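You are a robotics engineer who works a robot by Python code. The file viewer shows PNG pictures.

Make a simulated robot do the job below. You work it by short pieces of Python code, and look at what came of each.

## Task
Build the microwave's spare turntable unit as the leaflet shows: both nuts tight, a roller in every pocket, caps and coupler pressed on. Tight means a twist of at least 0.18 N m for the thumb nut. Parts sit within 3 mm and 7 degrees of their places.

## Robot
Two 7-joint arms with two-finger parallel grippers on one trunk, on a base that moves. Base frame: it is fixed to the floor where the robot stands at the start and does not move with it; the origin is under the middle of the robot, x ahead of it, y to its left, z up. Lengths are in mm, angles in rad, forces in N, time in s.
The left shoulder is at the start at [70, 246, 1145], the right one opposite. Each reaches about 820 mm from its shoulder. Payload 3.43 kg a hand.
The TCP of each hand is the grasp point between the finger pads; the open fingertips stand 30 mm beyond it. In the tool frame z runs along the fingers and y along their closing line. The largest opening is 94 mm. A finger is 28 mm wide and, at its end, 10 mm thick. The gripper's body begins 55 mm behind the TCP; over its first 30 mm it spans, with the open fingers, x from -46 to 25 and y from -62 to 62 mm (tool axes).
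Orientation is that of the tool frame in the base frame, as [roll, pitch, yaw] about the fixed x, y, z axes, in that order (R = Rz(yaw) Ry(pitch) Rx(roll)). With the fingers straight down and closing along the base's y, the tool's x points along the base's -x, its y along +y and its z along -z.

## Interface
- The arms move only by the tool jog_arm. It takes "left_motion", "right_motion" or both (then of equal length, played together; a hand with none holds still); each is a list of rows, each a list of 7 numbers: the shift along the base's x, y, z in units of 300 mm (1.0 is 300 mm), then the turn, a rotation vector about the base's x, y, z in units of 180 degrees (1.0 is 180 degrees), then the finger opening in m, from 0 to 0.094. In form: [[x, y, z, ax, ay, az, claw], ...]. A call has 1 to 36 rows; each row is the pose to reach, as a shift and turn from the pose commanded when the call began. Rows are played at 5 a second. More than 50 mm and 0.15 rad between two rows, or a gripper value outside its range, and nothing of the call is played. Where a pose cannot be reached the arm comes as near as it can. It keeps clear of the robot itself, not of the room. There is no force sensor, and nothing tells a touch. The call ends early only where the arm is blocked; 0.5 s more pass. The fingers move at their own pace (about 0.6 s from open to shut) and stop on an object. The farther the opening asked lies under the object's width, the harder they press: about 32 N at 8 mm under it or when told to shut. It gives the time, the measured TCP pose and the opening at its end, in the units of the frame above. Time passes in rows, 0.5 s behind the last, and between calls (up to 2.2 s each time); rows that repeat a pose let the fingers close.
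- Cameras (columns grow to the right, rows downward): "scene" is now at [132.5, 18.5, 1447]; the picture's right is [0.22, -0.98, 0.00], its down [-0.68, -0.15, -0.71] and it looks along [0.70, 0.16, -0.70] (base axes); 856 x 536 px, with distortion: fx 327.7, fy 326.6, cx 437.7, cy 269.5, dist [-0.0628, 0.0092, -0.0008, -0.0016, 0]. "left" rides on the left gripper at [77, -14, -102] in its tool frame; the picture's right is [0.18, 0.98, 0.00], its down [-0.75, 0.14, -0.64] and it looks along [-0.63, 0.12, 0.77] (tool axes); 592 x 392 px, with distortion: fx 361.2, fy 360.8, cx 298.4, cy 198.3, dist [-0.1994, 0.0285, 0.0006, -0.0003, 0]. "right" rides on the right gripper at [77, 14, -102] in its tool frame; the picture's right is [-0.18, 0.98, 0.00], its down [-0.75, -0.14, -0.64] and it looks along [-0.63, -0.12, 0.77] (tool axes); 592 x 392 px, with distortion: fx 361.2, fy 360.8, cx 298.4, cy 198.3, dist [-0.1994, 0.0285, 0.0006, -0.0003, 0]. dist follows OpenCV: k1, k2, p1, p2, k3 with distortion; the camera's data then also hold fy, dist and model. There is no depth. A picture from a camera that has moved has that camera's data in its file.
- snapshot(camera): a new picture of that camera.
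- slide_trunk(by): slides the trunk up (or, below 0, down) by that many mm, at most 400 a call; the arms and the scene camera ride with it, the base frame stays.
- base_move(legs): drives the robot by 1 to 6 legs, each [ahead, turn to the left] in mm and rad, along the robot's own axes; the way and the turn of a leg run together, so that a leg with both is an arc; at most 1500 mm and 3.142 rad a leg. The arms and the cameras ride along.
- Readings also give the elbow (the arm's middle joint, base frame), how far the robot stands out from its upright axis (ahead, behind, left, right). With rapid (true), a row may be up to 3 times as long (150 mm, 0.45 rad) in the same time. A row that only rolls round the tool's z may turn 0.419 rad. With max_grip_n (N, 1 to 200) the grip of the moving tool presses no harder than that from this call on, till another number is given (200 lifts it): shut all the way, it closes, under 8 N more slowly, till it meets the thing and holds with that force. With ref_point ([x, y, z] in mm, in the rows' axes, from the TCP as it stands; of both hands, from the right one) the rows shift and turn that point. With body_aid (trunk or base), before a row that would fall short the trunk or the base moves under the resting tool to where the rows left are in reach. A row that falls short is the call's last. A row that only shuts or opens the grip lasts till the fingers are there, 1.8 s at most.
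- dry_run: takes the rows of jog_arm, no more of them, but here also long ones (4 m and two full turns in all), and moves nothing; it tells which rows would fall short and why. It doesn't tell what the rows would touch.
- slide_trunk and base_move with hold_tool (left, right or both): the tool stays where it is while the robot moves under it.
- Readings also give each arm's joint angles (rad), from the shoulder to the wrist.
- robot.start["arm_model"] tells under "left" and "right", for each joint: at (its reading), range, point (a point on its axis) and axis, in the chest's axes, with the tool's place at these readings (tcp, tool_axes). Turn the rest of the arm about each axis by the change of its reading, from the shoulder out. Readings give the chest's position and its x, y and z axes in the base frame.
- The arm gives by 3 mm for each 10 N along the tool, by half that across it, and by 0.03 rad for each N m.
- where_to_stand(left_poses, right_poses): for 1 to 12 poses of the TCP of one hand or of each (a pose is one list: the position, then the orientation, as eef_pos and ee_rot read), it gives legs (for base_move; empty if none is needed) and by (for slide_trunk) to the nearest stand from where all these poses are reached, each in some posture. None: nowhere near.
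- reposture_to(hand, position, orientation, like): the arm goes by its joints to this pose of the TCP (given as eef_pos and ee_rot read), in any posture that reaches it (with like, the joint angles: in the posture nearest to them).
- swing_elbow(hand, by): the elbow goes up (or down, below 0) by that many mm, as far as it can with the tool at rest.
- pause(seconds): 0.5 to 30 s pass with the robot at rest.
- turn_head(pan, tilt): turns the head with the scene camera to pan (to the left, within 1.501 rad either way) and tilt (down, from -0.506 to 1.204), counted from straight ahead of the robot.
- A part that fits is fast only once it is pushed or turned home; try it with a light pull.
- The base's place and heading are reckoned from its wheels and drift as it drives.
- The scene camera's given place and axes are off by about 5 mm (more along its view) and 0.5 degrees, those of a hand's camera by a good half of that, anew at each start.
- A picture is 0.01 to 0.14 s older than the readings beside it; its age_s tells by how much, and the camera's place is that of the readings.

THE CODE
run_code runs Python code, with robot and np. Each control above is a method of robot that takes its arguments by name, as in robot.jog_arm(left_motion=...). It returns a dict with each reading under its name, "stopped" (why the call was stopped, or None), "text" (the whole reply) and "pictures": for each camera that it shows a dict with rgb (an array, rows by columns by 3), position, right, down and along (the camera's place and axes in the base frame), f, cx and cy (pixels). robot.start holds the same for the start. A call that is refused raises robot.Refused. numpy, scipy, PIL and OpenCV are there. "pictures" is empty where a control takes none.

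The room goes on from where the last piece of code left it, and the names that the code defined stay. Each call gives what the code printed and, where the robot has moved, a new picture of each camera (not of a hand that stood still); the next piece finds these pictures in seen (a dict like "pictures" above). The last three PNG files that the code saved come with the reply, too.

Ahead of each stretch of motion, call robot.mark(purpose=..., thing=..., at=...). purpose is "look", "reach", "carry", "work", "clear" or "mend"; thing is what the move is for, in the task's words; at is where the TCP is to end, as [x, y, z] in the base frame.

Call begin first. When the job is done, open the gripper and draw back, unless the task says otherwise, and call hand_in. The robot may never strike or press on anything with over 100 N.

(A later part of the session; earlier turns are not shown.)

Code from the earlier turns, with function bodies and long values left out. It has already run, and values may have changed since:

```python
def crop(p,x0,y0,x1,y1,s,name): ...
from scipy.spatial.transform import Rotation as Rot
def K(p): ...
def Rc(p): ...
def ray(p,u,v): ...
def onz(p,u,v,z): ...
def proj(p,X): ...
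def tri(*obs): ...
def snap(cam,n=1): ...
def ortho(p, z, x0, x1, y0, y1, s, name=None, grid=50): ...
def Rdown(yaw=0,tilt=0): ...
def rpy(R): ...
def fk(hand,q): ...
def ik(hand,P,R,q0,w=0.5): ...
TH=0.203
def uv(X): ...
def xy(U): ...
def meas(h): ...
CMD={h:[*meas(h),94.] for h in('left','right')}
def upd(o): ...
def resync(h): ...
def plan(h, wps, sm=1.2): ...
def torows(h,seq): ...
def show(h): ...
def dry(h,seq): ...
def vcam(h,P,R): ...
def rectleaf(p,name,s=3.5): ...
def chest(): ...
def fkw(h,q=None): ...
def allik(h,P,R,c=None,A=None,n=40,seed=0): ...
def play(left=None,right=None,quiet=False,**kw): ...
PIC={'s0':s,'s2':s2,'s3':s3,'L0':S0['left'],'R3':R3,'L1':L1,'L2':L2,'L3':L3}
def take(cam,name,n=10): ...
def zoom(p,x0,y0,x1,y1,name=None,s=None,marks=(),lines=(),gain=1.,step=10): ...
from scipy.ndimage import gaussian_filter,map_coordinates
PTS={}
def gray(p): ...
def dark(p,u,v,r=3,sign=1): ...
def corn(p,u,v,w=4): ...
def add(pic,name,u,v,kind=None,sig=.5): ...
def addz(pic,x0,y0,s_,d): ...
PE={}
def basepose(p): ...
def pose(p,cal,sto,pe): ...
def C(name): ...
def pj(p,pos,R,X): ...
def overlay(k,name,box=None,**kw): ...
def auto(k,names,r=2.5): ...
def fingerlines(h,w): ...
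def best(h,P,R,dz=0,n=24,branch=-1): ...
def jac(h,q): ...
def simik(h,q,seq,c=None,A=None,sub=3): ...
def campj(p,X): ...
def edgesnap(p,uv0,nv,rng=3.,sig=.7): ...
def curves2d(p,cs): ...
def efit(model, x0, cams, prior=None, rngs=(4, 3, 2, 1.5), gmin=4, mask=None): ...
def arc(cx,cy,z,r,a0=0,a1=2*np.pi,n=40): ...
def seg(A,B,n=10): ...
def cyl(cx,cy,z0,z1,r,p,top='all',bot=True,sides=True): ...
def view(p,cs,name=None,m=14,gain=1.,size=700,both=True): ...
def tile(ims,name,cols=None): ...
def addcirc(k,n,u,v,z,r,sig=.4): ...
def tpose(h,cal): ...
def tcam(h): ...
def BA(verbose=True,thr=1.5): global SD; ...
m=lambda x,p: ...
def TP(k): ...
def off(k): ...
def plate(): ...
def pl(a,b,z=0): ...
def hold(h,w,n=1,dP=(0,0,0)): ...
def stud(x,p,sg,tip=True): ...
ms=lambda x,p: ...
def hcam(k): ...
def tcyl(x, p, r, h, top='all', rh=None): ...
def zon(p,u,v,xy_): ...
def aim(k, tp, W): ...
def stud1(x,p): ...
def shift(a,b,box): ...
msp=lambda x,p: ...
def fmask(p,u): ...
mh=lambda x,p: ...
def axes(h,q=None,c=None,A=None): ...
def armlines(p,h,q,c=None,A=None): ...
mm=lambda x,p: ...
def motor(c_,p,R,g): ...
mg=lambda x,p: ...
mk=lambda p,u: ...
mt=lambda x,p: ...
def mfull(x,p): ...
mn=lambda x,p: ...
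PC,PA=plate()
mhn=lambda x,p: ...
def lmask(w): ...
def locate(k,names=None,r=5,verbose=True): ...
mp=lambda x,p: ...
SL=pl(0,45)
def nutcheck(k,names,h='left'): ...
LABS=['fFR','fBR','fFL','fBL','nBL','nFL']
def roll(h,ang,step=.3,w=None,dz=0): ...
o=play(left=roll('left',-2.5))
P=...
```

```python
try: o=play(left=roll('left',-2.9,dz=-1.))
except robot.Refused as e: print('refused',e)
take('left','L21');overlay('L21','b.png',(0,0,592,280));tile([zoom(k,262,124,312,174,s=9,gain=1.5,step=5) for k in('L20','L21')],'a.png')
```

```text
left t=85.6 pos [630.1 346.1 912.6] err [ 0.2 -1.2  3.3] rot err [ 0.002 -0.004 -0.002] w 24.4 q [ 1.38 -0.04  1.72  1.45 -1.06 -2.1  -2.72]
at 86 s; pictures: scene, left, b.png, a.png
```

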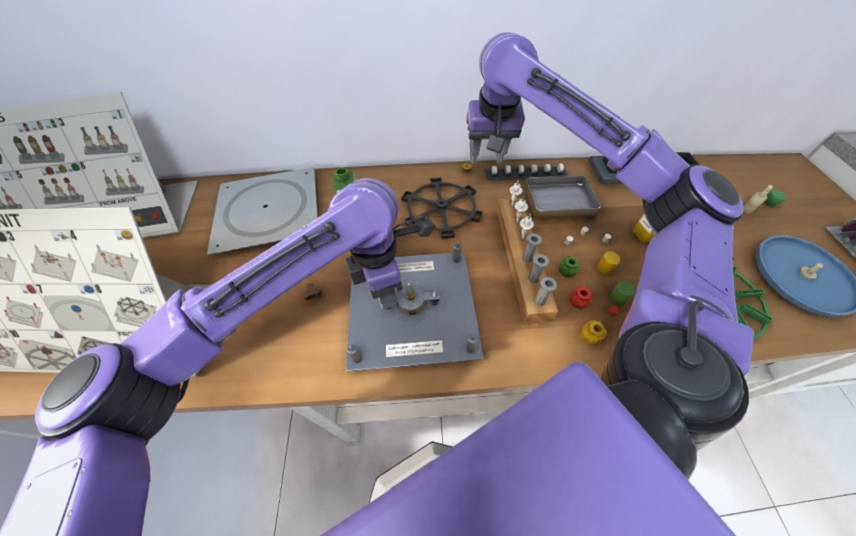

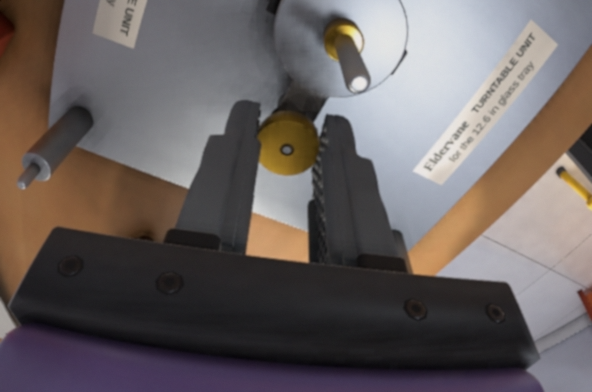

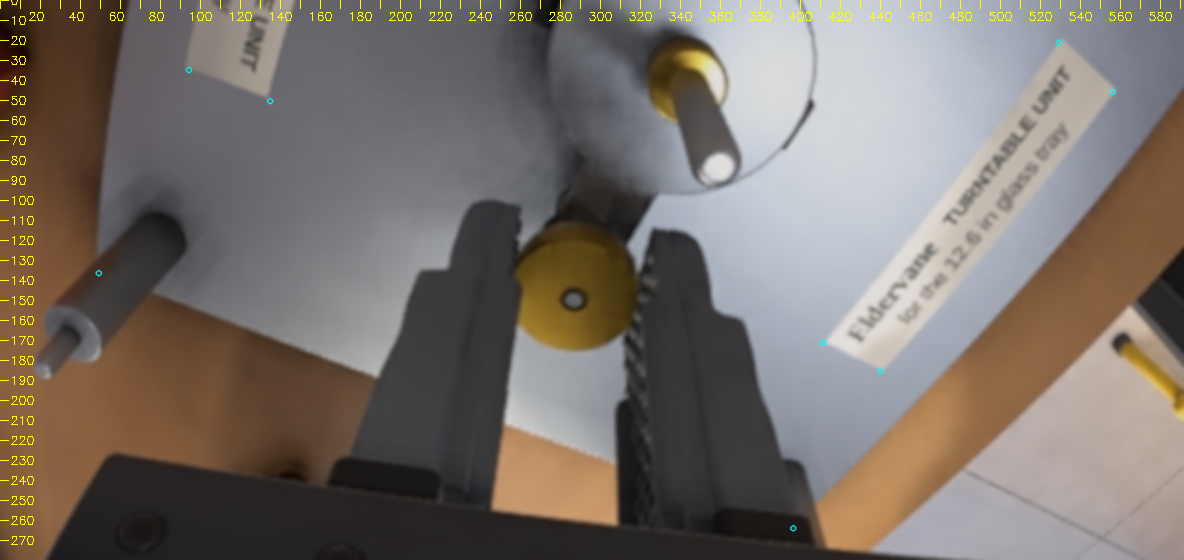

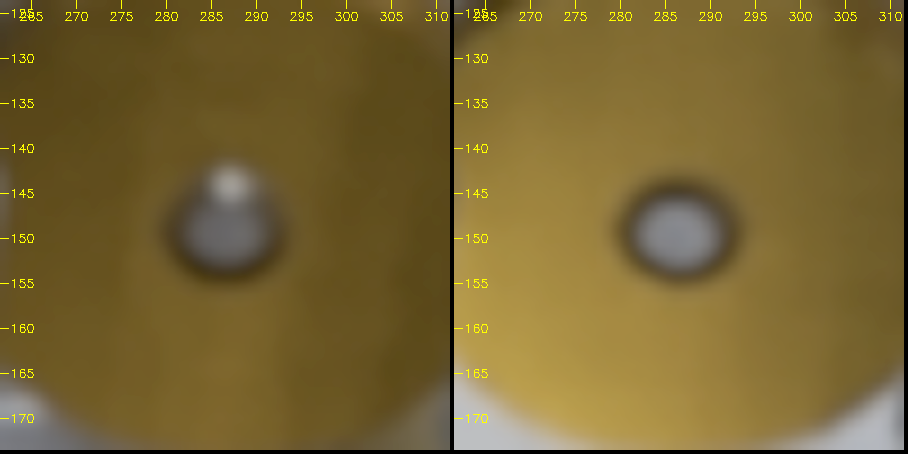

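```python
locate('L21',['nFL','nBL','nFR','nBR','fFL','fBL'])
for k in('L19','L20','L21'):
    p=C(k);P,R=TP(k)
    x=efit(lambda x,p:[arc(*SL[:2]+x[:2],x[2],x[3]),arc(*SL[:2]+x[:2],x[2],2.65,n=20)],[0,0,891,12.7],[p],[.05,.05,3,.1],mask=lmask(24),rngs=(4,3,2,1.5))
    print(k,'TCP',P,'nut',x,efit.info,'off',off(k))
cams=[C(k) for k in('L17','L18','L19','L21')]
md=lambda x,p:[arc(x[0],x[1],x[2],25,PA-1.1,PA+1.1,30),arc(x[0],x[1],x[2],25,PA+np.pi-1.1,PA+np.pi+1.1,30),arc(x[0],x[1],x[2],25,PA+.5,PA+1.2,10),arc(x[0],x[1],x[2],25,PA+1.95,PA+2.6,10),arc(x[0],x[1],x[3],2,n=12)]
x=efit(md,[*PC[:2],875.5,922.5],cams,[1,1,3,3]);print('motor',x,efit.info,PC)
tile([view(p,md(x,p),size=330,both=False,gain=1.2) for p in cams],'a.png')
tile([zoom(k,255,100,325,140,s=9,gain=1.6,step=5) for k in('L18','L19','L20','L21')],'b.png',2)
```

```text
L21 pose fix [-0.78  0.99 -1.27  0.11 -0.02  0.68] res px [[-0.1, -0.0], [-0.1, -0.5], [0.4, -0.1], [-0.2, 0.1], [0.0, 0.2], [0.1, 0.2]]
L19 TCP [628.993 346.614 911.702] nut [  0.014  -0.006 890.694  12.67 ] edges 41/60 med 0.20 off (array([ 0.896,  0.667, -1.382]), array([0.003, 0.003, 0.003]))
L20 TCP [629.471 347.075 911.427] nut [  0.123   0.009 890.502  12.663] edges 43/60 med 0.24 off (array([ 0.418,  0.206, -1.108]), array([-0.003,  0.002,  0.   ]))
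L21 TCP [629.352 346.618 910.995] nut [  0.015   0.382 889.54   12.705] edges 47/60 med 0.13 off (array([ 0.537,  0.663, -1.675]), array([-0.002,  0.002, -0.001]))
motor [639.838 302.667 875.168 923.219] edges 190/368 med 0.41 [639.682 302.965 847.945]
at 86 s; pictures: a.png, b.png
```

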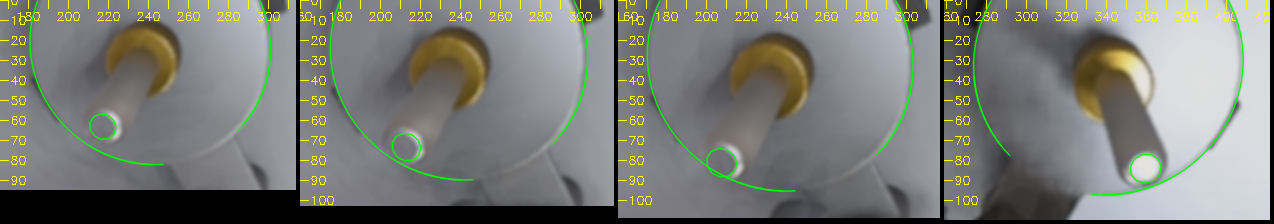

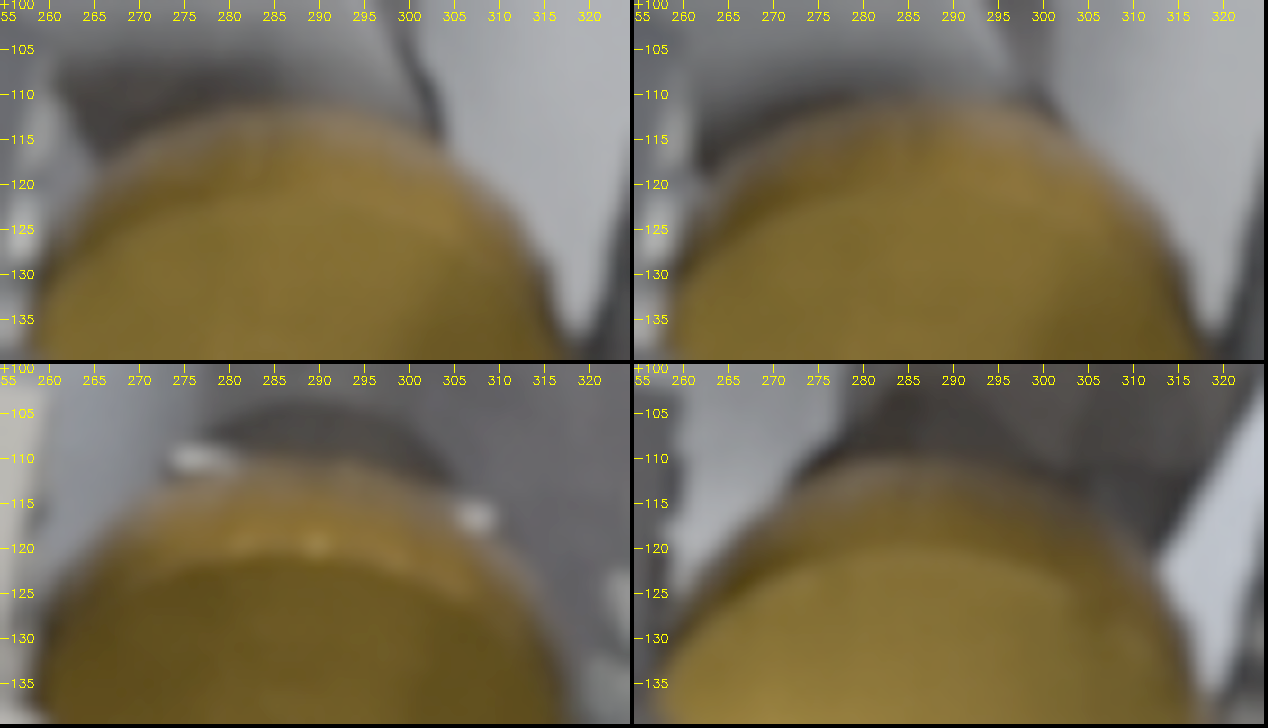

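```python
def tipoff(k,h='left'):
    # tip centre against hole centre, in px, by grey-level moments
    p=PIC[k];im=p['rgb'].astype(float);b=im[...,2]/ (im.sum(2)+1)
    return b
def stroke(h,ang=5.4,dz=-.5,wo=33,back=True,**kw):
    seq=[];sv=list(CMD[h])
    if back:
        seq+=hold(h,wo,1);seq+=roll(h,ang,.41,wo);CMD[h]=list(seq[-1]);seq+=hold(h,0,1);CMD[h]=list(seq[-1])
    seq+=roll(h,-ang,.36,0,dz);CMD[h]=sv
    return play(**{h:seq},**kw)
o=stroke('left')
take('left','L22');locate('L22',['nFL','nBL','nFR','nBR','fFL','fBL'])
def nutz(k,S,w=24):
    p=C(k);P,R=TP(k)
    x=efit(lambda x,p:[arc(*S[:2]+x[:2],x[2],x[3]),arc(*S[:2]+x[:2],x[2],2.65,n=20)],[0,0,889,12.7],[p],[.05,.05,3,.1],mask=lmask(w),rngs=(4,3,2,1.5))
    print(k,'TCP',P,'nut',x,efit.info,'off',off(k))
nutz('L22',SL)
tile([zoom(k,272,134,302,164,s=14,gain=1.5,step=5) for k in('L19','L21','L22')],'a.png')
```

```text
left t=93.5 pos [630.  346.2 911. ] err [ 0.1 -1.1  2.2] rot err [ 0.001 -0.002 -0.004] w 24.4 q [ 1.38 -0.04  1.72  1.45 -1.07 -2.1  -2.72]
L22 pose fix [ 0.06  0.43 -1.6   0.2  -0.28  1.85] res px [[-0.2, 0.1], [-0.0, -0.2], [0.5, -0.3], [-0.4, -0.1], [-0.1, 0.2], [0.3, 0.2]]
L22 TCP [629.468 346.223 909.29 ] nut [  0.04    0.02  889.416  12.686] edges 45/60 med 0.15 off (array([ 0.421,  1.058, -0.471]), array([-0.001,  0.003,  0.   ]))
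at 93 s; pictures: scene, a.png
```

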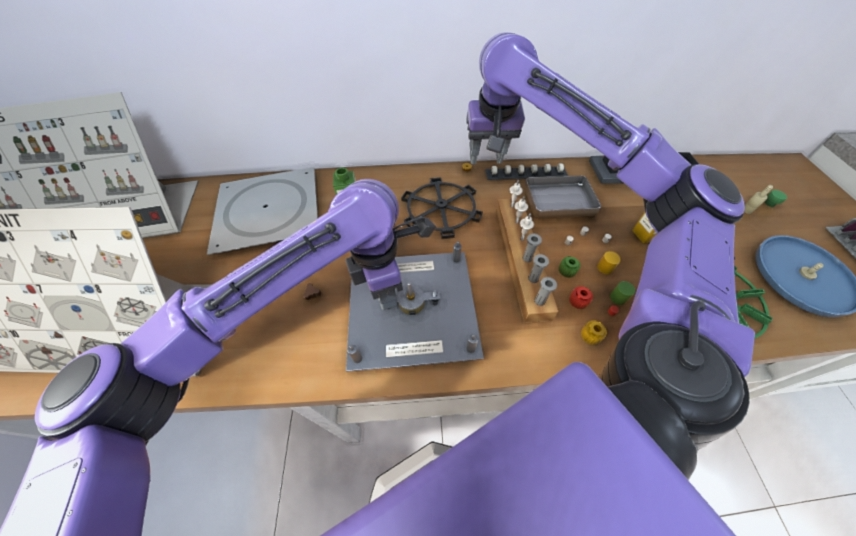

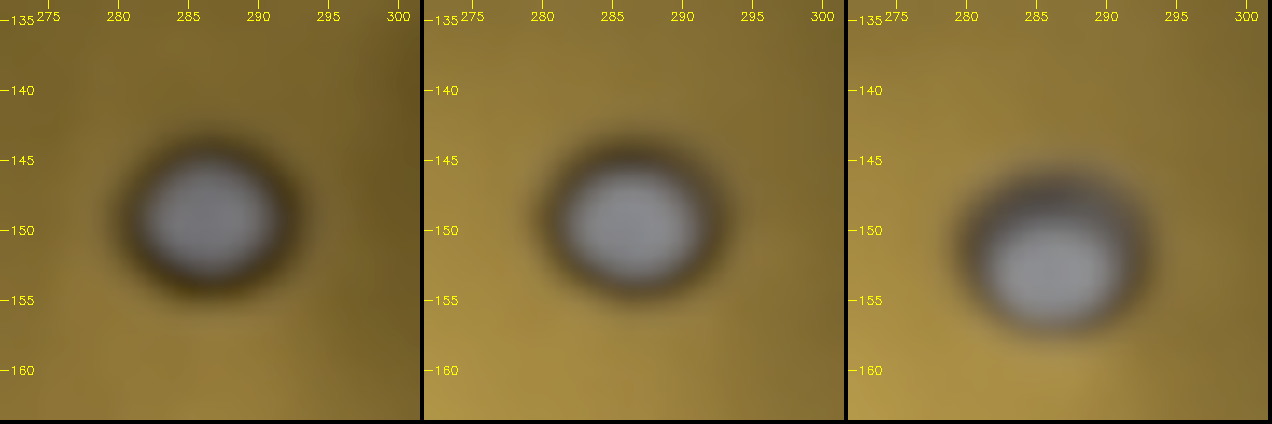

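```python
def proud(k,wd=24,mask=None):
    # height of the stud's tip over the nut's top, from one hand picture
    t=hcam(k);mask=mask or lmask(wd)
    x=efit(lambda x,p:[arc(x[0],x[1],x[2],x[3])],[0,0,20,12.7],[t],[2,2,.001,.5],mask=mask,rngs=(6,4,2,1.5))
    im=t['rgb'].astype(float);q=campj(t,x[:3])[0];u0,v0=int(round(q[0])),int(round(q[1]))
    w=im[v0-8:v0+14,u0-8:u0+9,2];w=np.clip(w-(w.max()*.62+np.median(w)*.38),0,None);yy,xx=np.mgrid[-8:14,-8:9]
    u,v=u0+(w*xx).sum()/w.sum(),v0+(w*yy).sum()/w.sum();z=zon(t,u,v,x[:2])[0]
    print(k,'nut',x.round(2),efit.info,'tip px',round(u,2),round(v,2),'proud %.2f'%(20-z))
for k in('L19','L21','L22'): proud(k)
LN=['nFL','nBL','nFR','nBR','fFL','fBL']
for k in('L23','L24'):
    o=stroke('left',dz=-.5);take('left',k);locate(k,LN);nutz(k,SL);proud(k)
tile([zoom(k,272,138,302,168,s=14,gain=1.5,step=5) for k in('L22','L23','L24')],'a.png')
```

```text
L19 nut [ 0.37 -0.25 20.   12.59] edges 22/40 med 0.07 tip px 286.47 149.13 proud 0.03
L21 nut [ 0.48 -0.28 20.   12.58] edges 28/40 med 0.05 tip px 286.47 149.54 proud 0.52
L22 nut [-0.63 -0.2  20.   12.71] edges 26/40 med 0.08 tip px 286.14 152.99 proud 1.27
left t=101.4 pos [629.8 347.2 910. ] err [-0.1 -0.1  1.7] rot err [ 0.003 -0.004 -0.002] w 24.3 q [ 1.38 -0.04  1.73  1.45 -1.07 -2.11 -2.71]
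L23 pose fix [-0.22 -0.54 -1.04 -0.65  0.14  0.18] res px [[-0.2, 0.2], [-0.1, -0.3], [0.5, -0.1], [-0.2, -0.0], [0.1, -0.0], [0.1, 0.1]]
L23 TCP [629.493 346.277 908.473] nut [  0.213   0.008 888.849  12.664] edges 48/60 med 0.12 off (array([ 0.396,  1.004, -0.153]), array([-0.002,  0.001,  0.001]))
L23 nut [-0.59 -0.19 20.   12.7 ] edges 27/40 med 0.10 tip px 286.26 153.53 proud 1.72
left t=109.4 pos [630.5 348.4 909.6] err [0.6 1.1 1.8] rot err [ 0.001 -0.    -0.004] w 24.3 q [ 1.36 -0.04  1.73  1.45 -1.08 -2.1  -2.72]
L24 pose fix [-0.3  -0.41  0.66 -0.2  -0.28  0.27] res px [[0.6, -0.6], [0.4, -0.7], [0.2, 0.4], [-0.4, 0.7], [-0.4, -0.0], [-0.2, 0.1]]
L24 TCP [629.854 347.552 910.354] nut [  1.301   0.002 890.067  12.595] edges 45/60 med 0.17 off (array([ 0.035, -0.271, -2.535]), array([-0.001,  0.002,  0.004]))
L24 nut [ 1.24 -0.33 20.   12.55] edges 27/40 med 0.12 tip px 286.72 150.71 proud 2.55
at 109 s; pictures: scene, a.png
```

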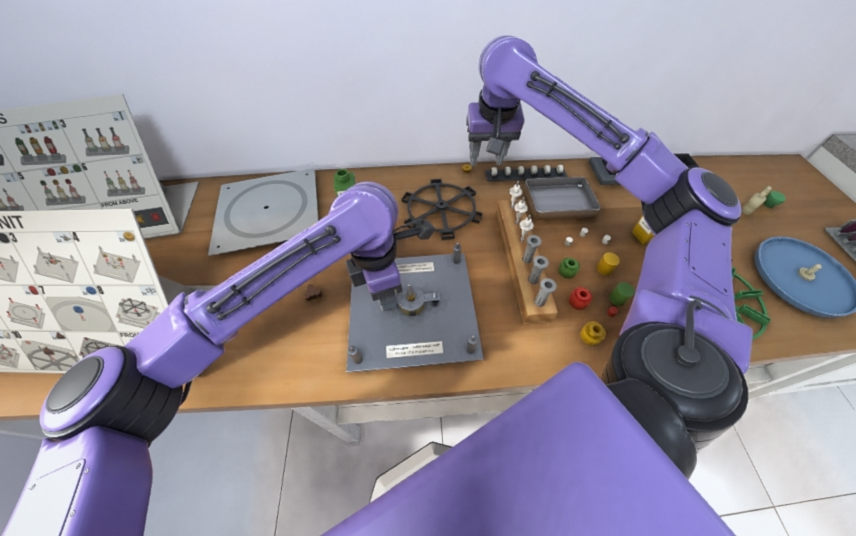

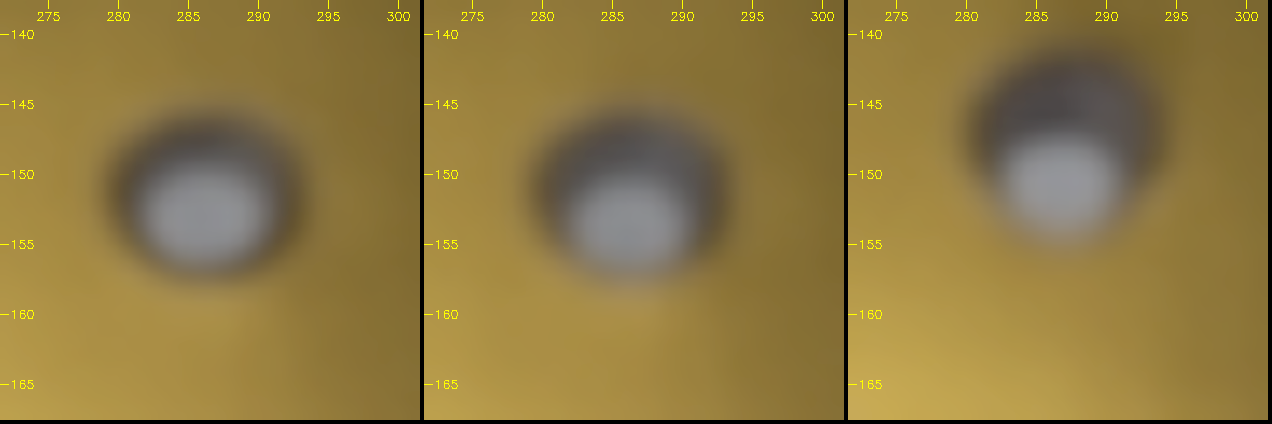

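```python
take('scene','s14')
locate('s14',['nut2','hBR','hFL','hBL','hC','ring','blue'][1:],r=3)
def platecheck(k,names):
    p=C(k);D=[]
    for n in names:
        u,v=proj(p,PTS[n]);q=corn(p,u,v,3);D.append((PTS[n][:2],onz(p,*q,PTS[n][2])[:2]))
    A_=np.array([d[0] for d in D]);B_=np.array([d[1] for d in D]);a=A_-A_.mean(0);b=B_-B_.mean(0)
    th=np.arctan2((a[:,0]*b[:,1]-a[:,1]*b[:,0]).sum(),(a*b).sum());Z=Rot.from_euler('z',th).as_matrix()[:2,:2]
    c_=B_.mean(0)+Z@(PC[:2]-A_.mean(0));print(k,'turn %.4f'%th,'shift',(c_-PC[:2]).round(2),'res',np.abs(b-a@Z.T).max().round(2));return th,c_
platecheck('s14',['nFL','nBL','nFR','nBR','fFR','fBR','bFL']);platecheck('s12',['nFL','nBL','nFR','nBR','fFR','fBR','bFL'])
for k in('L21','L22','L23','L24'):
    e=PE[k].copy();PE[k]=np.zeros(6);platecheck(k,LN);PE[k]=e
tile([zoom(k,0,0,592,280,s=1) for k in('L23','L24')],'a.png',1)
```

```text
drop s14 blue [-4.4  4. ]
s14 pose fix [-0.09  0.01  0.    0.19  0.21  0.02] res px [[0.1, -0.2], [-0.0, -0.1], [-0.1, 0.1], [-0.0, -0.0], [0.1, 0.2]]
s14 turn 0.0022 shift [-0.08  0.2 ] res 1.68
s12 turn -0.0018 shift [ 0.19 -0.  ] res 1.28
L21 turn -0.0010 shift [ 0.23 -0.77] res 1.03
L22 turn -0.0026 shift [-0.77 -0.15] res 1.34
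L23 turn 0.0001 shift [-0.18  0.89] res 0.87
L24 turn -0.0007 shift [0.49 0.4 ] res 0.54
at 109 s; pictures: a.png
```

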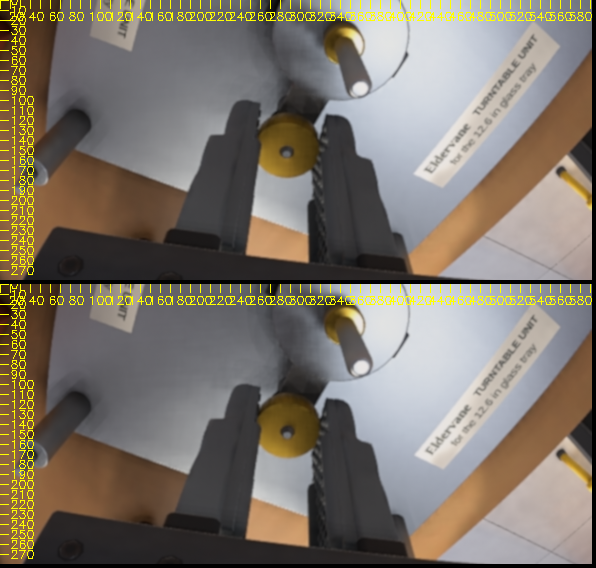

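```python
o=stroke('left',ang=2.9,dz=0,max_grip_n=22);k='L25';take('left',k);locate(k,LN);nutz(k,SL);proud(k)
e=PE[k].copy();PE[k]=np.zeros(6);platecheck(k,LN);PE[k]=e
tile([zoom(k,272,134,302,164,s=14,gain=1.5,step=5) for k in('L24','L25')],'a.png')
```

```text
left t=114.5 pos [630.3 348.8 909.4] err [0.4 1.5 1.6] rot err [-0.001 -0.001 -0.003] w 24.8 q [ 1.38 -0.03  1.73  1.45 -1.06 -2.11 -2.71]
L25 pose fix [-0.31 -0.27  0.56 -0.2  -0.02 -0.53] res px [[0.3, -0.2], [0.5, -0.6], [0.2, 0.5], [-0.5, 0.7], [-0.3, -0.1], [-0.2, -0.0]]
L25 TCP [629.583 347.721 909.836] nut [  0.987  -0.001 888.802  12.7  ] edges 42/60 med 0.14 off (array([ 0.306, -0.441, -2.017]), array([ 0.   , -0.   ,  0.001]))
L25 nut [ 1.76 -0.31 20.   12.54] edges 29/40 med 0.08 tip px 287.19 150.16 proud 2.95
L25 turn 0.0009 shift [0.55 0.23] res 0.49
at 114 s; pictures: scene, a.png
```

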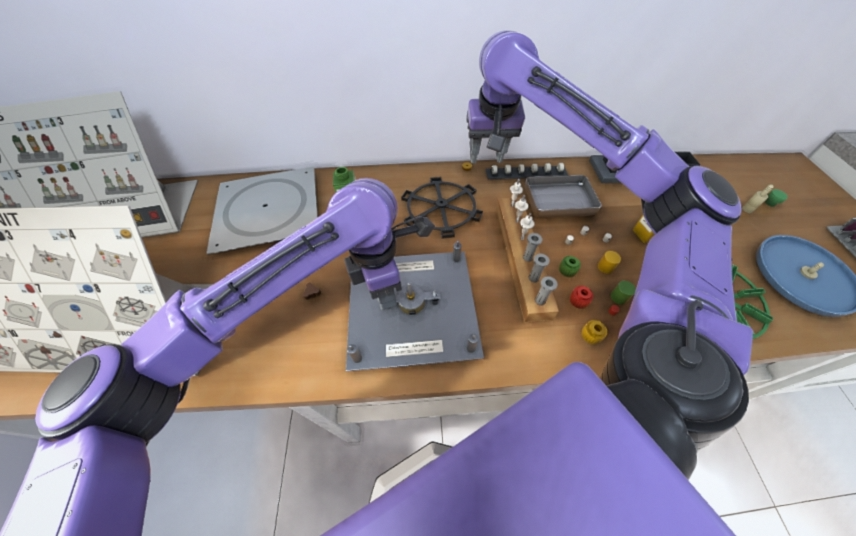

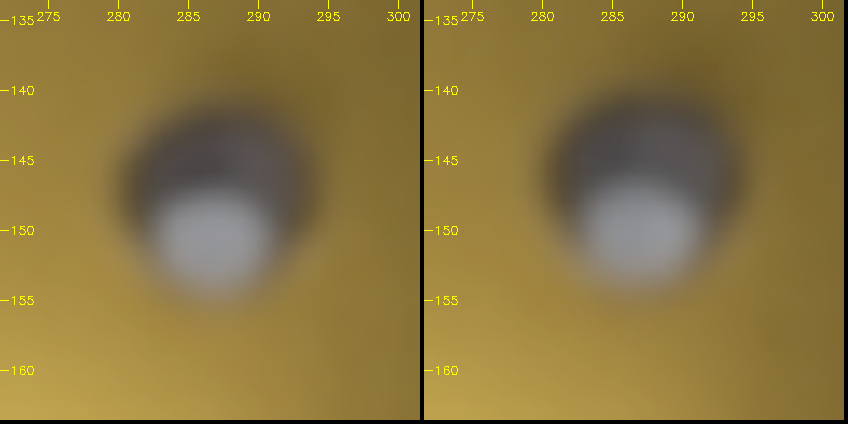

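```python
o=stroke('left',ang=2.9,dz=0);k='L26';take('left',k);locate(k,LN,r=12);nutz(k,SL);proud(k)
e=PE[k].copy();PE[k]=np.zeros(6);platecheck(k,LN);PE[k]=e
tile([zoom(k,272,134,302,164,s=14,gain=1.5,step=5) for k in('L25','L26')],'a.png')
```

```text
left t=120.1 pos [629.2 348.6 909.4] err [-0.7  1.3  1.6] rot err [ 0.002 -0.003  0.001] w 24.6 q [ 1.37 -0.03  1.73  1.45 -1.07 -2.11 -2.71]
L26 pose fix [-0.05 -0.88 -1.05 -0.59  0.03  0.98] res px [[-0.1, 0.2], [-0.1, -0.3], [0.6, -0.1], [-0.2, -0.2], [0.1, 0.1], [0.2, 0.1]]
L26 TCP [628.964 347.146 908.326] nut [  0.042   0.017 887.489  12.674] edges 43/60 med 0.21 off (array([ 0.925,  0.134, -0.507]), array([-0.002,  0.002, -0.004]))
L26 nut [ 1.02 -0.3  20.   12.58] edges 29/40 med 0.16 tip px 286.58 152.11 proud 3.20
L26 turn -0.0011 shift [-0.35  1.23] res 0.88
at 120 s; pictures: scene, a.png
```

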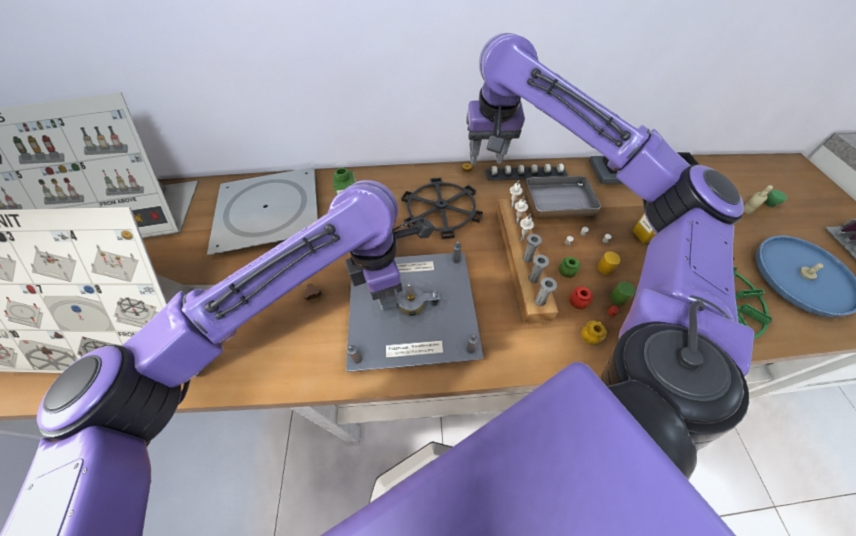

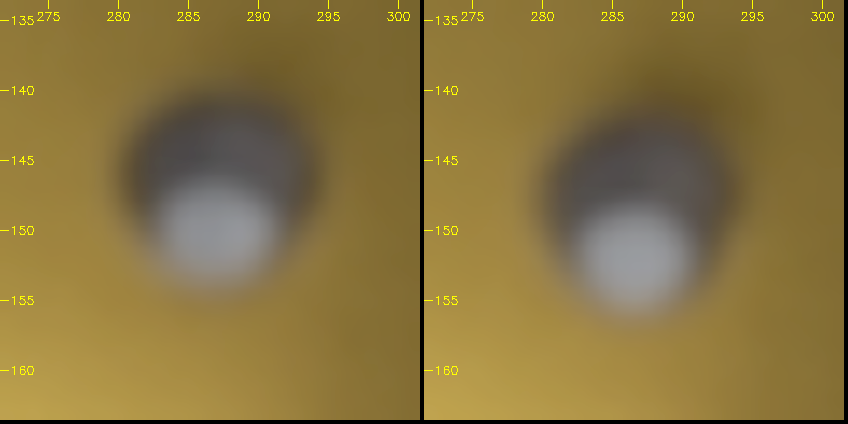

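```python
o=stroke('left',ang=2.9,dz=0);k='L27';take('left',k);locate(k,LN,r=12);nutz(k,SL);proud(k)
e=PE[k].copy();PE[k]=np.zeros(6);platecheck(k,LN);PE[k]=e
tile([zoom(k,272,134,302,164,s=14,gain=1.5,step=5) for k in('L26','L27')],'a.png')
```

```text
left t=125.3 pos [629.5 347.3 908.9] err [-0.4  0.   1.1] rot err [ 0.003  0.    -0.005] w 24.3 q [ 1.37 -0.04  1.73  1.45 -1.07 -2.12 -2.72]
L27 pose fix [-0.09 -0.16 -0.41 -0.42  0.51 -0.56] res px [[-0.0, 0.4], [-0.5, -0.1], [0.5, -0.2], [-0.2, 0.1], [0.0, -0.0], [0.2, -0.1]]
L27 TCP [629.297 346.372 908.607] nut [  0.01    0.006 887.516  12.665] edges 44/60 med 0.13 off (array([ 0.592,  0.909, -0.787]), array([-0.002,  0.002,  0.005]))
L27 nut [ 0.35 -0.26 20.   12.55] edges 28/40 med 0.05 tip px 286.38 153.26 proud 2.99
L27 turn 0.0013 shift [0.06 0.31] res 0.41
at 125 s; pictures: scene, a.png
```

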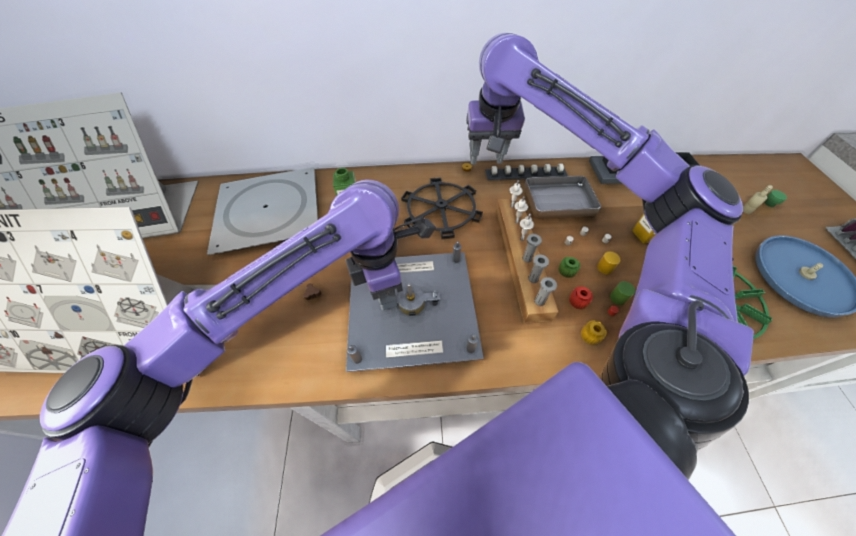

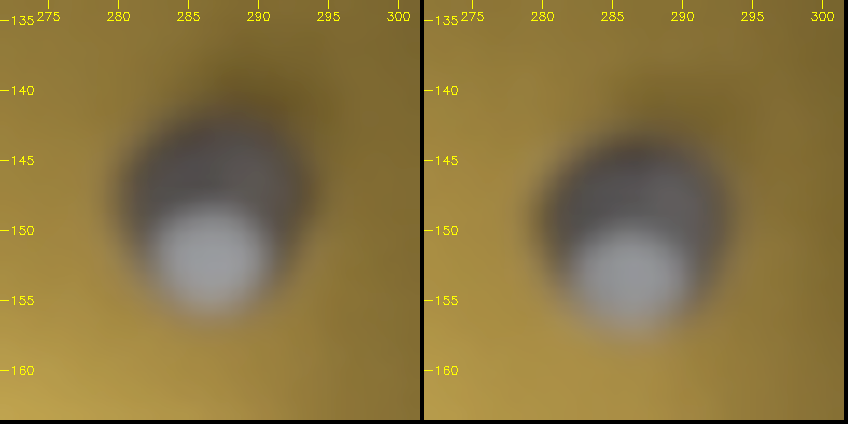

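```python
take('left','L27b',30)
o=play(left=hold('left',0,1)+roll('left',-.14,.14,0),max_grip_n=32)
take('left','L28',30)
def unwrap(k,r,z0,z1,mask):
    t=hcam(k);x=efit(lambda x,p:[arc(x[0],x[1],x[2],x[3])],[0,0,20.5,12.7],[t],[2,2,.001,.5],mask=mask,rngs=(6,4,2,1.5))
    a=np.linspace(-1,1,500);rows=[]
    for z in np.linspace(z0,z1,60):
        q=campj(t,np.c_[x[0]+x[3]*np.cos(a),x[1]+x[3]*np.sin(a),np.full(500,20.5+z)]);rows.append(map_coordinates(gray(t),[q[:,1],q[:,0]],order=3))
    im=np.array(rows);im=im-gaussian_filter(im,(0,25));return np.clip(128+im*25,0,255).astype('u1')[...,None].repeat(3,2)
tile([unwrap(k,12.7,-2,10,lmask(24)) for k in('L18','L20','L21','L22','L23','L24','L25','L26','L27b','L28')],'a.png',2);proud('L28')
```

```text
left t=126.3 pos [629.6 347.  908.9] err [-0.3 -0.3  1.1] rot err [0.004 0.001 0.004] w 24.1 q [ 1.35 -0.04  1.76  1.44 -1.08 -2.15 -2.83]
L28 nut [ 0.03 -0.25 20.   12.57] edges 28/40 med 0.07 tip px 286.39 153.84 proud 2.89
at 126 s; pictures: scene, left, a.png
```

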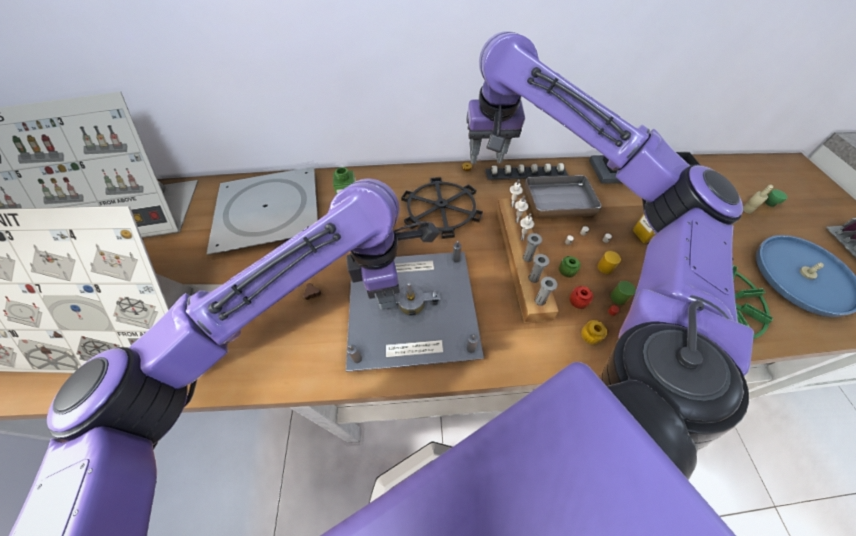

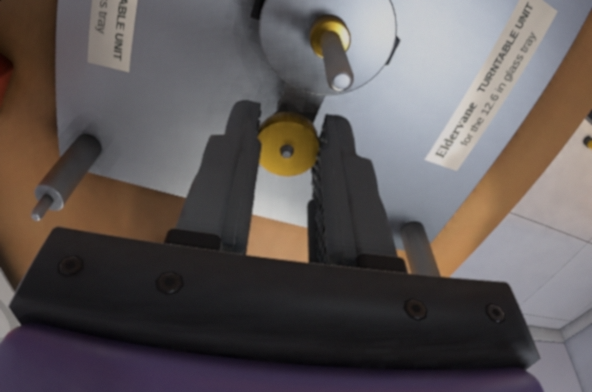

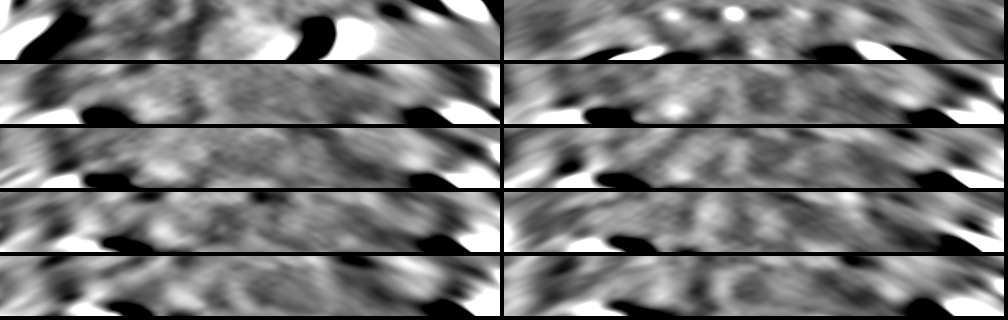

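```python
P,R,_=CMD['left']
robot.mark(purpose="clear",thing="near thumb nut",at=[520,470,1020])
sl=hold('left',34,2)
sv=list(CMD['left']);CMD['left']=list(sl[-1])
sl+=plan('left',[(P+[0,0,60],None,None,25)],sm=.6);CMD['left']=list(sl[-1])
n=9;yaw0=1.2-5.54
sl+=[(CMD['left'][0]+(np.array([520,470,1020])-CMD['left'][0])*(i+1)/n,Rdown(yaw0+.4*(i+1)),34+60*(i+1)/n) for i in range(n)];CMD['left']=sv
print(Rot.from_matrix(Rdown(yaw0)@R.T).magnitude())
N2=PTS['nut2'].copy();Rn2=Rdown(TH,.3);G=np.array([N2[0],N2[1],845.4])-Rn2@[0,0,30]
sr=plan('right',[(G+[-25,-5,105],Rn2,40,30),(G+[0,0,45],None,None,20)])
try: o=play(left=sl,right=sr)
except robot.Refused as e: print(e)
take('right','R21');take('scene','s15');p=C('R21')
x=efit(mn,[*N2[:2],844.3,852.3,12.8,2.6],[p],[4,4,.1,.01,.3,.3],rngs=(5,3,2,1.5));print(x,efit.info,off('R21'))
view(p,mn(x,p),'a.png',size=400)
```

```text
3.664093113793967e-17
row 6 steps farther than a row can; nothing moved
[1072.826  231.573  844.279  852.3     12.806    2.428] edges 91/96 med 0.11 (array([2.385, 1.219, 2.186]), array([ 0.004, -0.   ,  0.003]))
at 126 s; pictures: scene, a.png
```

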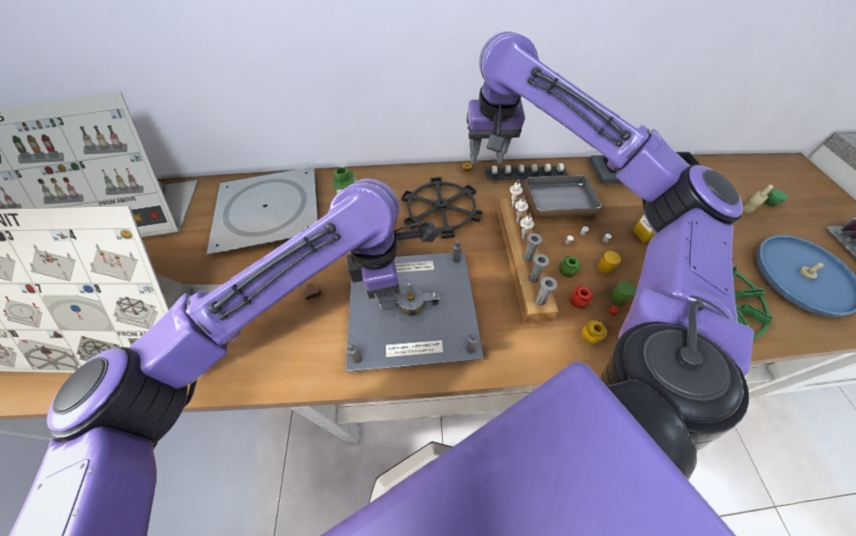

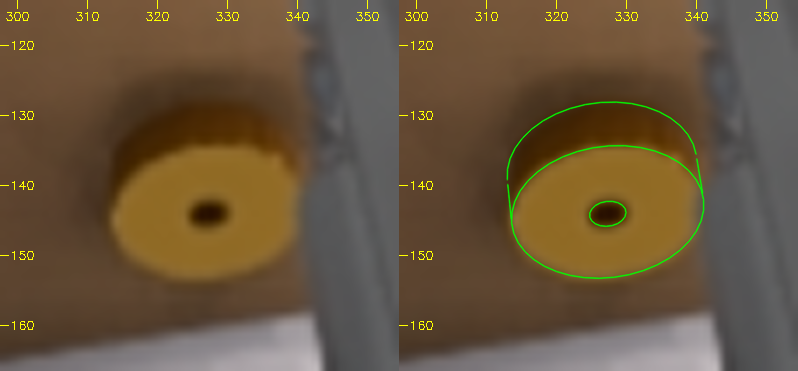

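```python
def Rside(head,pitch,side):
    z=np.array([np.cos(head)*np.cos(pitch),np.sin(head)*np.cos(pitch),-np.sin(pitch)]);x=side*np.array([-np.sin(head),np.cos(head),0]);return np.c_[x,np.cross(z,x),z]
FC=PTS['hC'].copy();e=(PTS['hBL']+PTS['hBR']-PTS['hFL']-PTS['hFR']);FA=np.arctan2(e[1],e[0]);print(FC,FA)
def standpose(u,v,th,z): return np.r_[xy([u,v])[:2],z],Rot.from_euler('z',TH+th).as_matrix()
pickP=np.r_[FC[:2]-120*np.array([np.cos(FA),np.sin(FA)]),888];placeP=pl(-120,0,897)
for st in [(65,180,-.3,1125),(20,190,-.3,1125),(20,190,-.3,1030)]:
    c,A=standpose(*st)
    for side in(-1,1):
        for nm,P,R in(('pick',pickP,Rside(FA,.15,side)),('place',placeP,Rside(PA,.04,side))):
            S=[t for t in allik('left',P,R,c,A,14) if t[0][0]>0]
            print(st,side,nm,[(q.round(2).tolist(),e.round().tolist(),round(float(m),2)) for q,e,m in S[:2]])
```

```text
[848.015 697.323 860.942] 0.39887245430940305
(65, 180, -0.3, 1125) -1 pick [([1.45, 1.12, 1.12, 1.42, -0.56, 0.99, 0.36], [217.0, 495.0, -31.0], 1.09), ([1.73, 1.01, 0.69, 1.42, -0.5, 1.03, 0.54], [241.0, 482.0, 4.0], 1.09)]
(65, 180, -0.3, 1125) -1 place [([0.91, 0.65, 1.48, 2.09, -1.48, 2.32, -0.7], [265.0, 399.0, -153.0], 0.42), ([0.98, 0.65, 1.42, 2.09, -1.47, 2.37, -0.69], [274.0, 397.0, -142.0], 0.42)]
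(65, 180, -0.3, 1125) 1 pick [([1.96, 0.51, -0.04, 1.42, -0.26, 1.09, -2.03], [314.0, 389.0, 69.0], 0.91), ([1.96, 0.51, -0.04, 1.42, -0.26, 1.09, -2.03], [314.0, 388.0, 69.0], 0.91)]
(65, 180, -0.3, 1125) 1 place [([0.17, 0.47, 2.19, 2.09, 2.58, -1.68, 0.29], [132.0, 357.0, -262.0], 0.29), ([1.53, 0.43, 0.89, 2.09, -2.07, -2.69, 1.81], [342.0, 346.0, -29.0], 0.17)]
(20, 190, -0.3, 1125) -1 pick [([1.63, 0.87, 0.76, 1.17, -0.41, 0.91, 0.6], [273.0, 455.0, -9.0], 1.14), ([1.41, 0.96, 1.16, 1.17, -0.49, 0.87, 0.41], [253.0, 469.0, -41.0], 1.14)]
(20, 190, -0.3, 1125) -1 place [([0.89, 0.64, 1.59, 1.97, -1.32, 2.1, -0.58], [265.0, 394.0, -157.0], 0.54), ([1.24, 0.59, 1.23, 1.97, -1.18, 2.29, -0.46], [309.0, 383.0, -92.0], 0.54)]
(20, 190, -0.3, 1125) 1 pick [([1.84, 0.5, 0.06, 1.18, -0.17, 0.93, -2.05], [324.0, 383.0, 39.0], 0.9), ([1.84, 0.42, -0.05, 1.18, -0.12, 0.92, -1.95], [332.0, 366.0, 41.0], 0.82)]
(20, 190, -0.3, 1125) 1 place [([1.74, 0.27, 0.71, 1.97, -2.07, -2.36, 1.75], [354.0, 305.0, 25.0], 0.5), ([1.63, 0.38, 0.83, 1.97, -2.2, -2.39, 1.64], [348.0, 333.0, -4.0], 0.47)]
(20, 190, -0.3, 1030) -1 pick [([1.61, 1.09, 1.19, 1.35, -0.28, 0.86, 0.11], [229.0, 490.0, -5.0], 1.16), ([1.71, 1.07, 1.04, 1.35, -0.27, 0.86, 0.18], [233.0, 487.0, 7.0], 1.16)]
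(20, 190, -0.3, 1030) -1 place [([1.5, 0.63, 1.24, 2.15, -2.38, -2.37, -1.95], [319.0, 395.0, -26.0], 0.37), ([0.85, 0.65, 1.85, 2.15, -1.27, 2.12, -0.86], [262.0, 398.0, -156.0], 0.37)]
(20, 190, -0.3, 1030) 1 pick [([2.14, 0.51, -0.02, 1.35, -0.09, 0.84, -2.12], [299.0, 388.0, 111.0], 0.83), ([2.11, 0.29, -0.25, 1.35, -0.04, 0.8, -1.82], [321.0, 337.0, 116.0], 0.69)]
(20, 190, -0.3, 1030) 1 place [([1.77, 0.52, 0.99, 2.15, -2.15, -2.38, 1.43], [331.0, 370.0, 36.0], 0.37), ([1.99, 0.36, 0.79, 2.15, -1.99, -2.3, 1.6], [332.0, 329.0, 94.0], 0.37)]
at 126 s; pictures: none, as the robot has not moved
```

```python
P,R,_=CMD['left']
sl=hold('left',34,2);sv=list(CMD['left']);CMD['left']=list(sl[-1])
sl+=plan('left',[(P+[0,0,60],None,None,25),([530,470,1040],Rdown(yaw0+1.3),60)]);CMD['left']=sv
N2=np.array([1073.4,232.5,852.3]);G=np.array([N2[0],N2[1],845.4])-Rn2@[0,0,30]
sr=plan('right',[(G+[-25,-5,105],Rn2,40,30),(G+[0,0,45],None,None,20)]);sr=[tuple(CMD['right'])]*4+sr
o=play(left=sl,right=sr,max_grip_n=200)
robot.mark(purpose="reach",thing="far thumb nut",at=G.tolist())
take('right','R21');take('scene','s15');p=C('R21')
x=efit(mn,[*N2[:2],844.3,852.3,12.8,2.6],[p],[4,4,.1,.01,.3,.3],rngs=(5,3,2,1.5));print(x,efit.info,off('R21'))
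view(p,mn(x,p),'a.png',size=400)
```

```text
left t=130.2 pos [ 531.   469.5 1041.2] err [ 1.  -0.5  1.2] rot err [-0.003 -0.002  0.001] w 59.7 q [ 1.87  0.5   1.6   1.84 -0.59 -2.04 -1.68]
right t=130.2 pos [1065.3  229.5  918.7] err [ 0.6 -1.2 -0.4] rot err [ 0.001 -0.001 -0.001] w 39.6 q [ 1.37  0.74  2.    0.75 -1.52 -1.66  0.96]
[1075.055  232.015  844.28   852.3     12.815    2.739] edges 87/96 med 0.12 (array([-0.383,  1.532, -0.022]), array([0.001, 0.002, 0.003]))
at 130 s; pictures: scene, right, left, a.png
```

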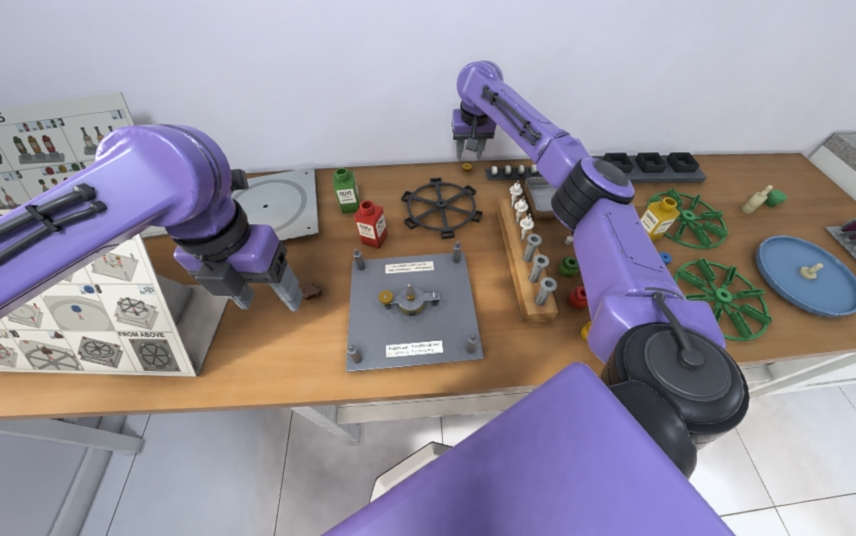

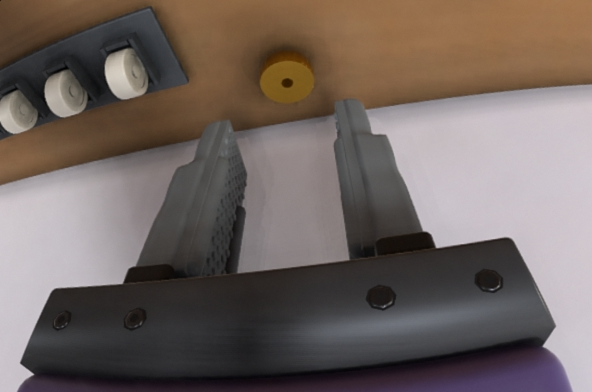

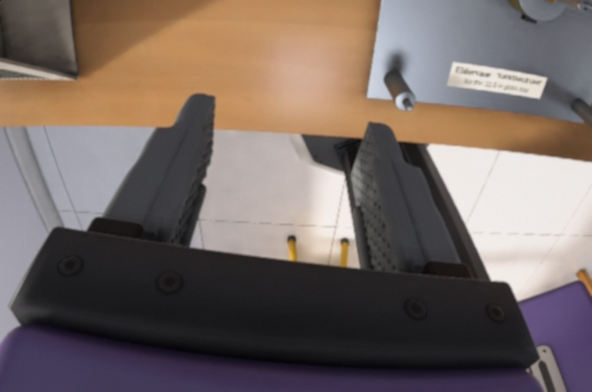

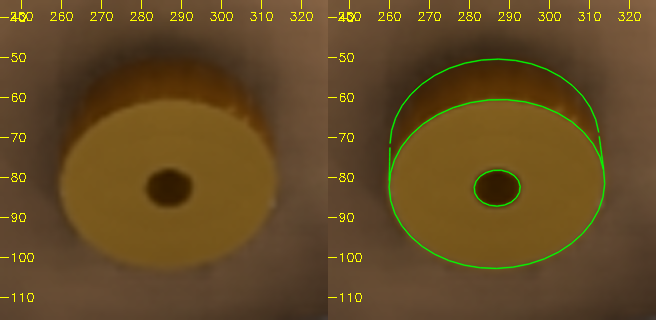

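```python
take('left','L29')
for u,v in[(292,238),(345,240),(582,272),(310,160)]: print((u,v),[uv(onz(C('L29'),u,v,z)).round() for z in(0,300)])
T=aim('R21',[0,0,30],[x[0]+.3,x[1],845.3])
o=play(right=plan('right',[(T+[0,0,12],None,38,20),(T,None,None,8)]))
take('right','R22');p=C('R22');P,R=TP('R22')
x=efit(mn,[*x[:2],844.3,852.3,12.8,2.7],[p],[4,4,.1,.01,.3,.3],rngs=(5,3,2,1.5));inh=R.T@([x[0],x[1],852.3]-P);print(x,efit.info,off('R22'),inh)
view(p,mn(x,p),'a.png',size=400,gain=1.3)
```

```text
(292, 238) [array([-495.,  281.,    0.]), array([-184.,  301.,  300.])]
(345, 240) [array([-490.,   38.,    0.]), array([-180.,  121.,  300.])]
(582, 272) [array([ -712., -1530.,     0.]), array([ -343., -1035.,   300.])]
(310, 160) [array([-67., 243.,   0.]), array([132., 273., 300.])]
right t=131.5 pos [1065.7  231.8  873.3] err [-0.5 -0.  -0.6] rot err [0.001 0.    0.   ] w 37.8 q [ 1.3   0.7   2.01  0.68 -1.58 -1.55  0.9 ]
[1073.134  232.463  844.264  852.3     12.851    2.716] edges 88/96 med 0.17 (array([0.327, 0.736, 0.649]), array([ 0.   , -0.   ,  0.002])) [-0.857 -0.077 22.213]
at 132 s; pictures: scene, right, a.png
```

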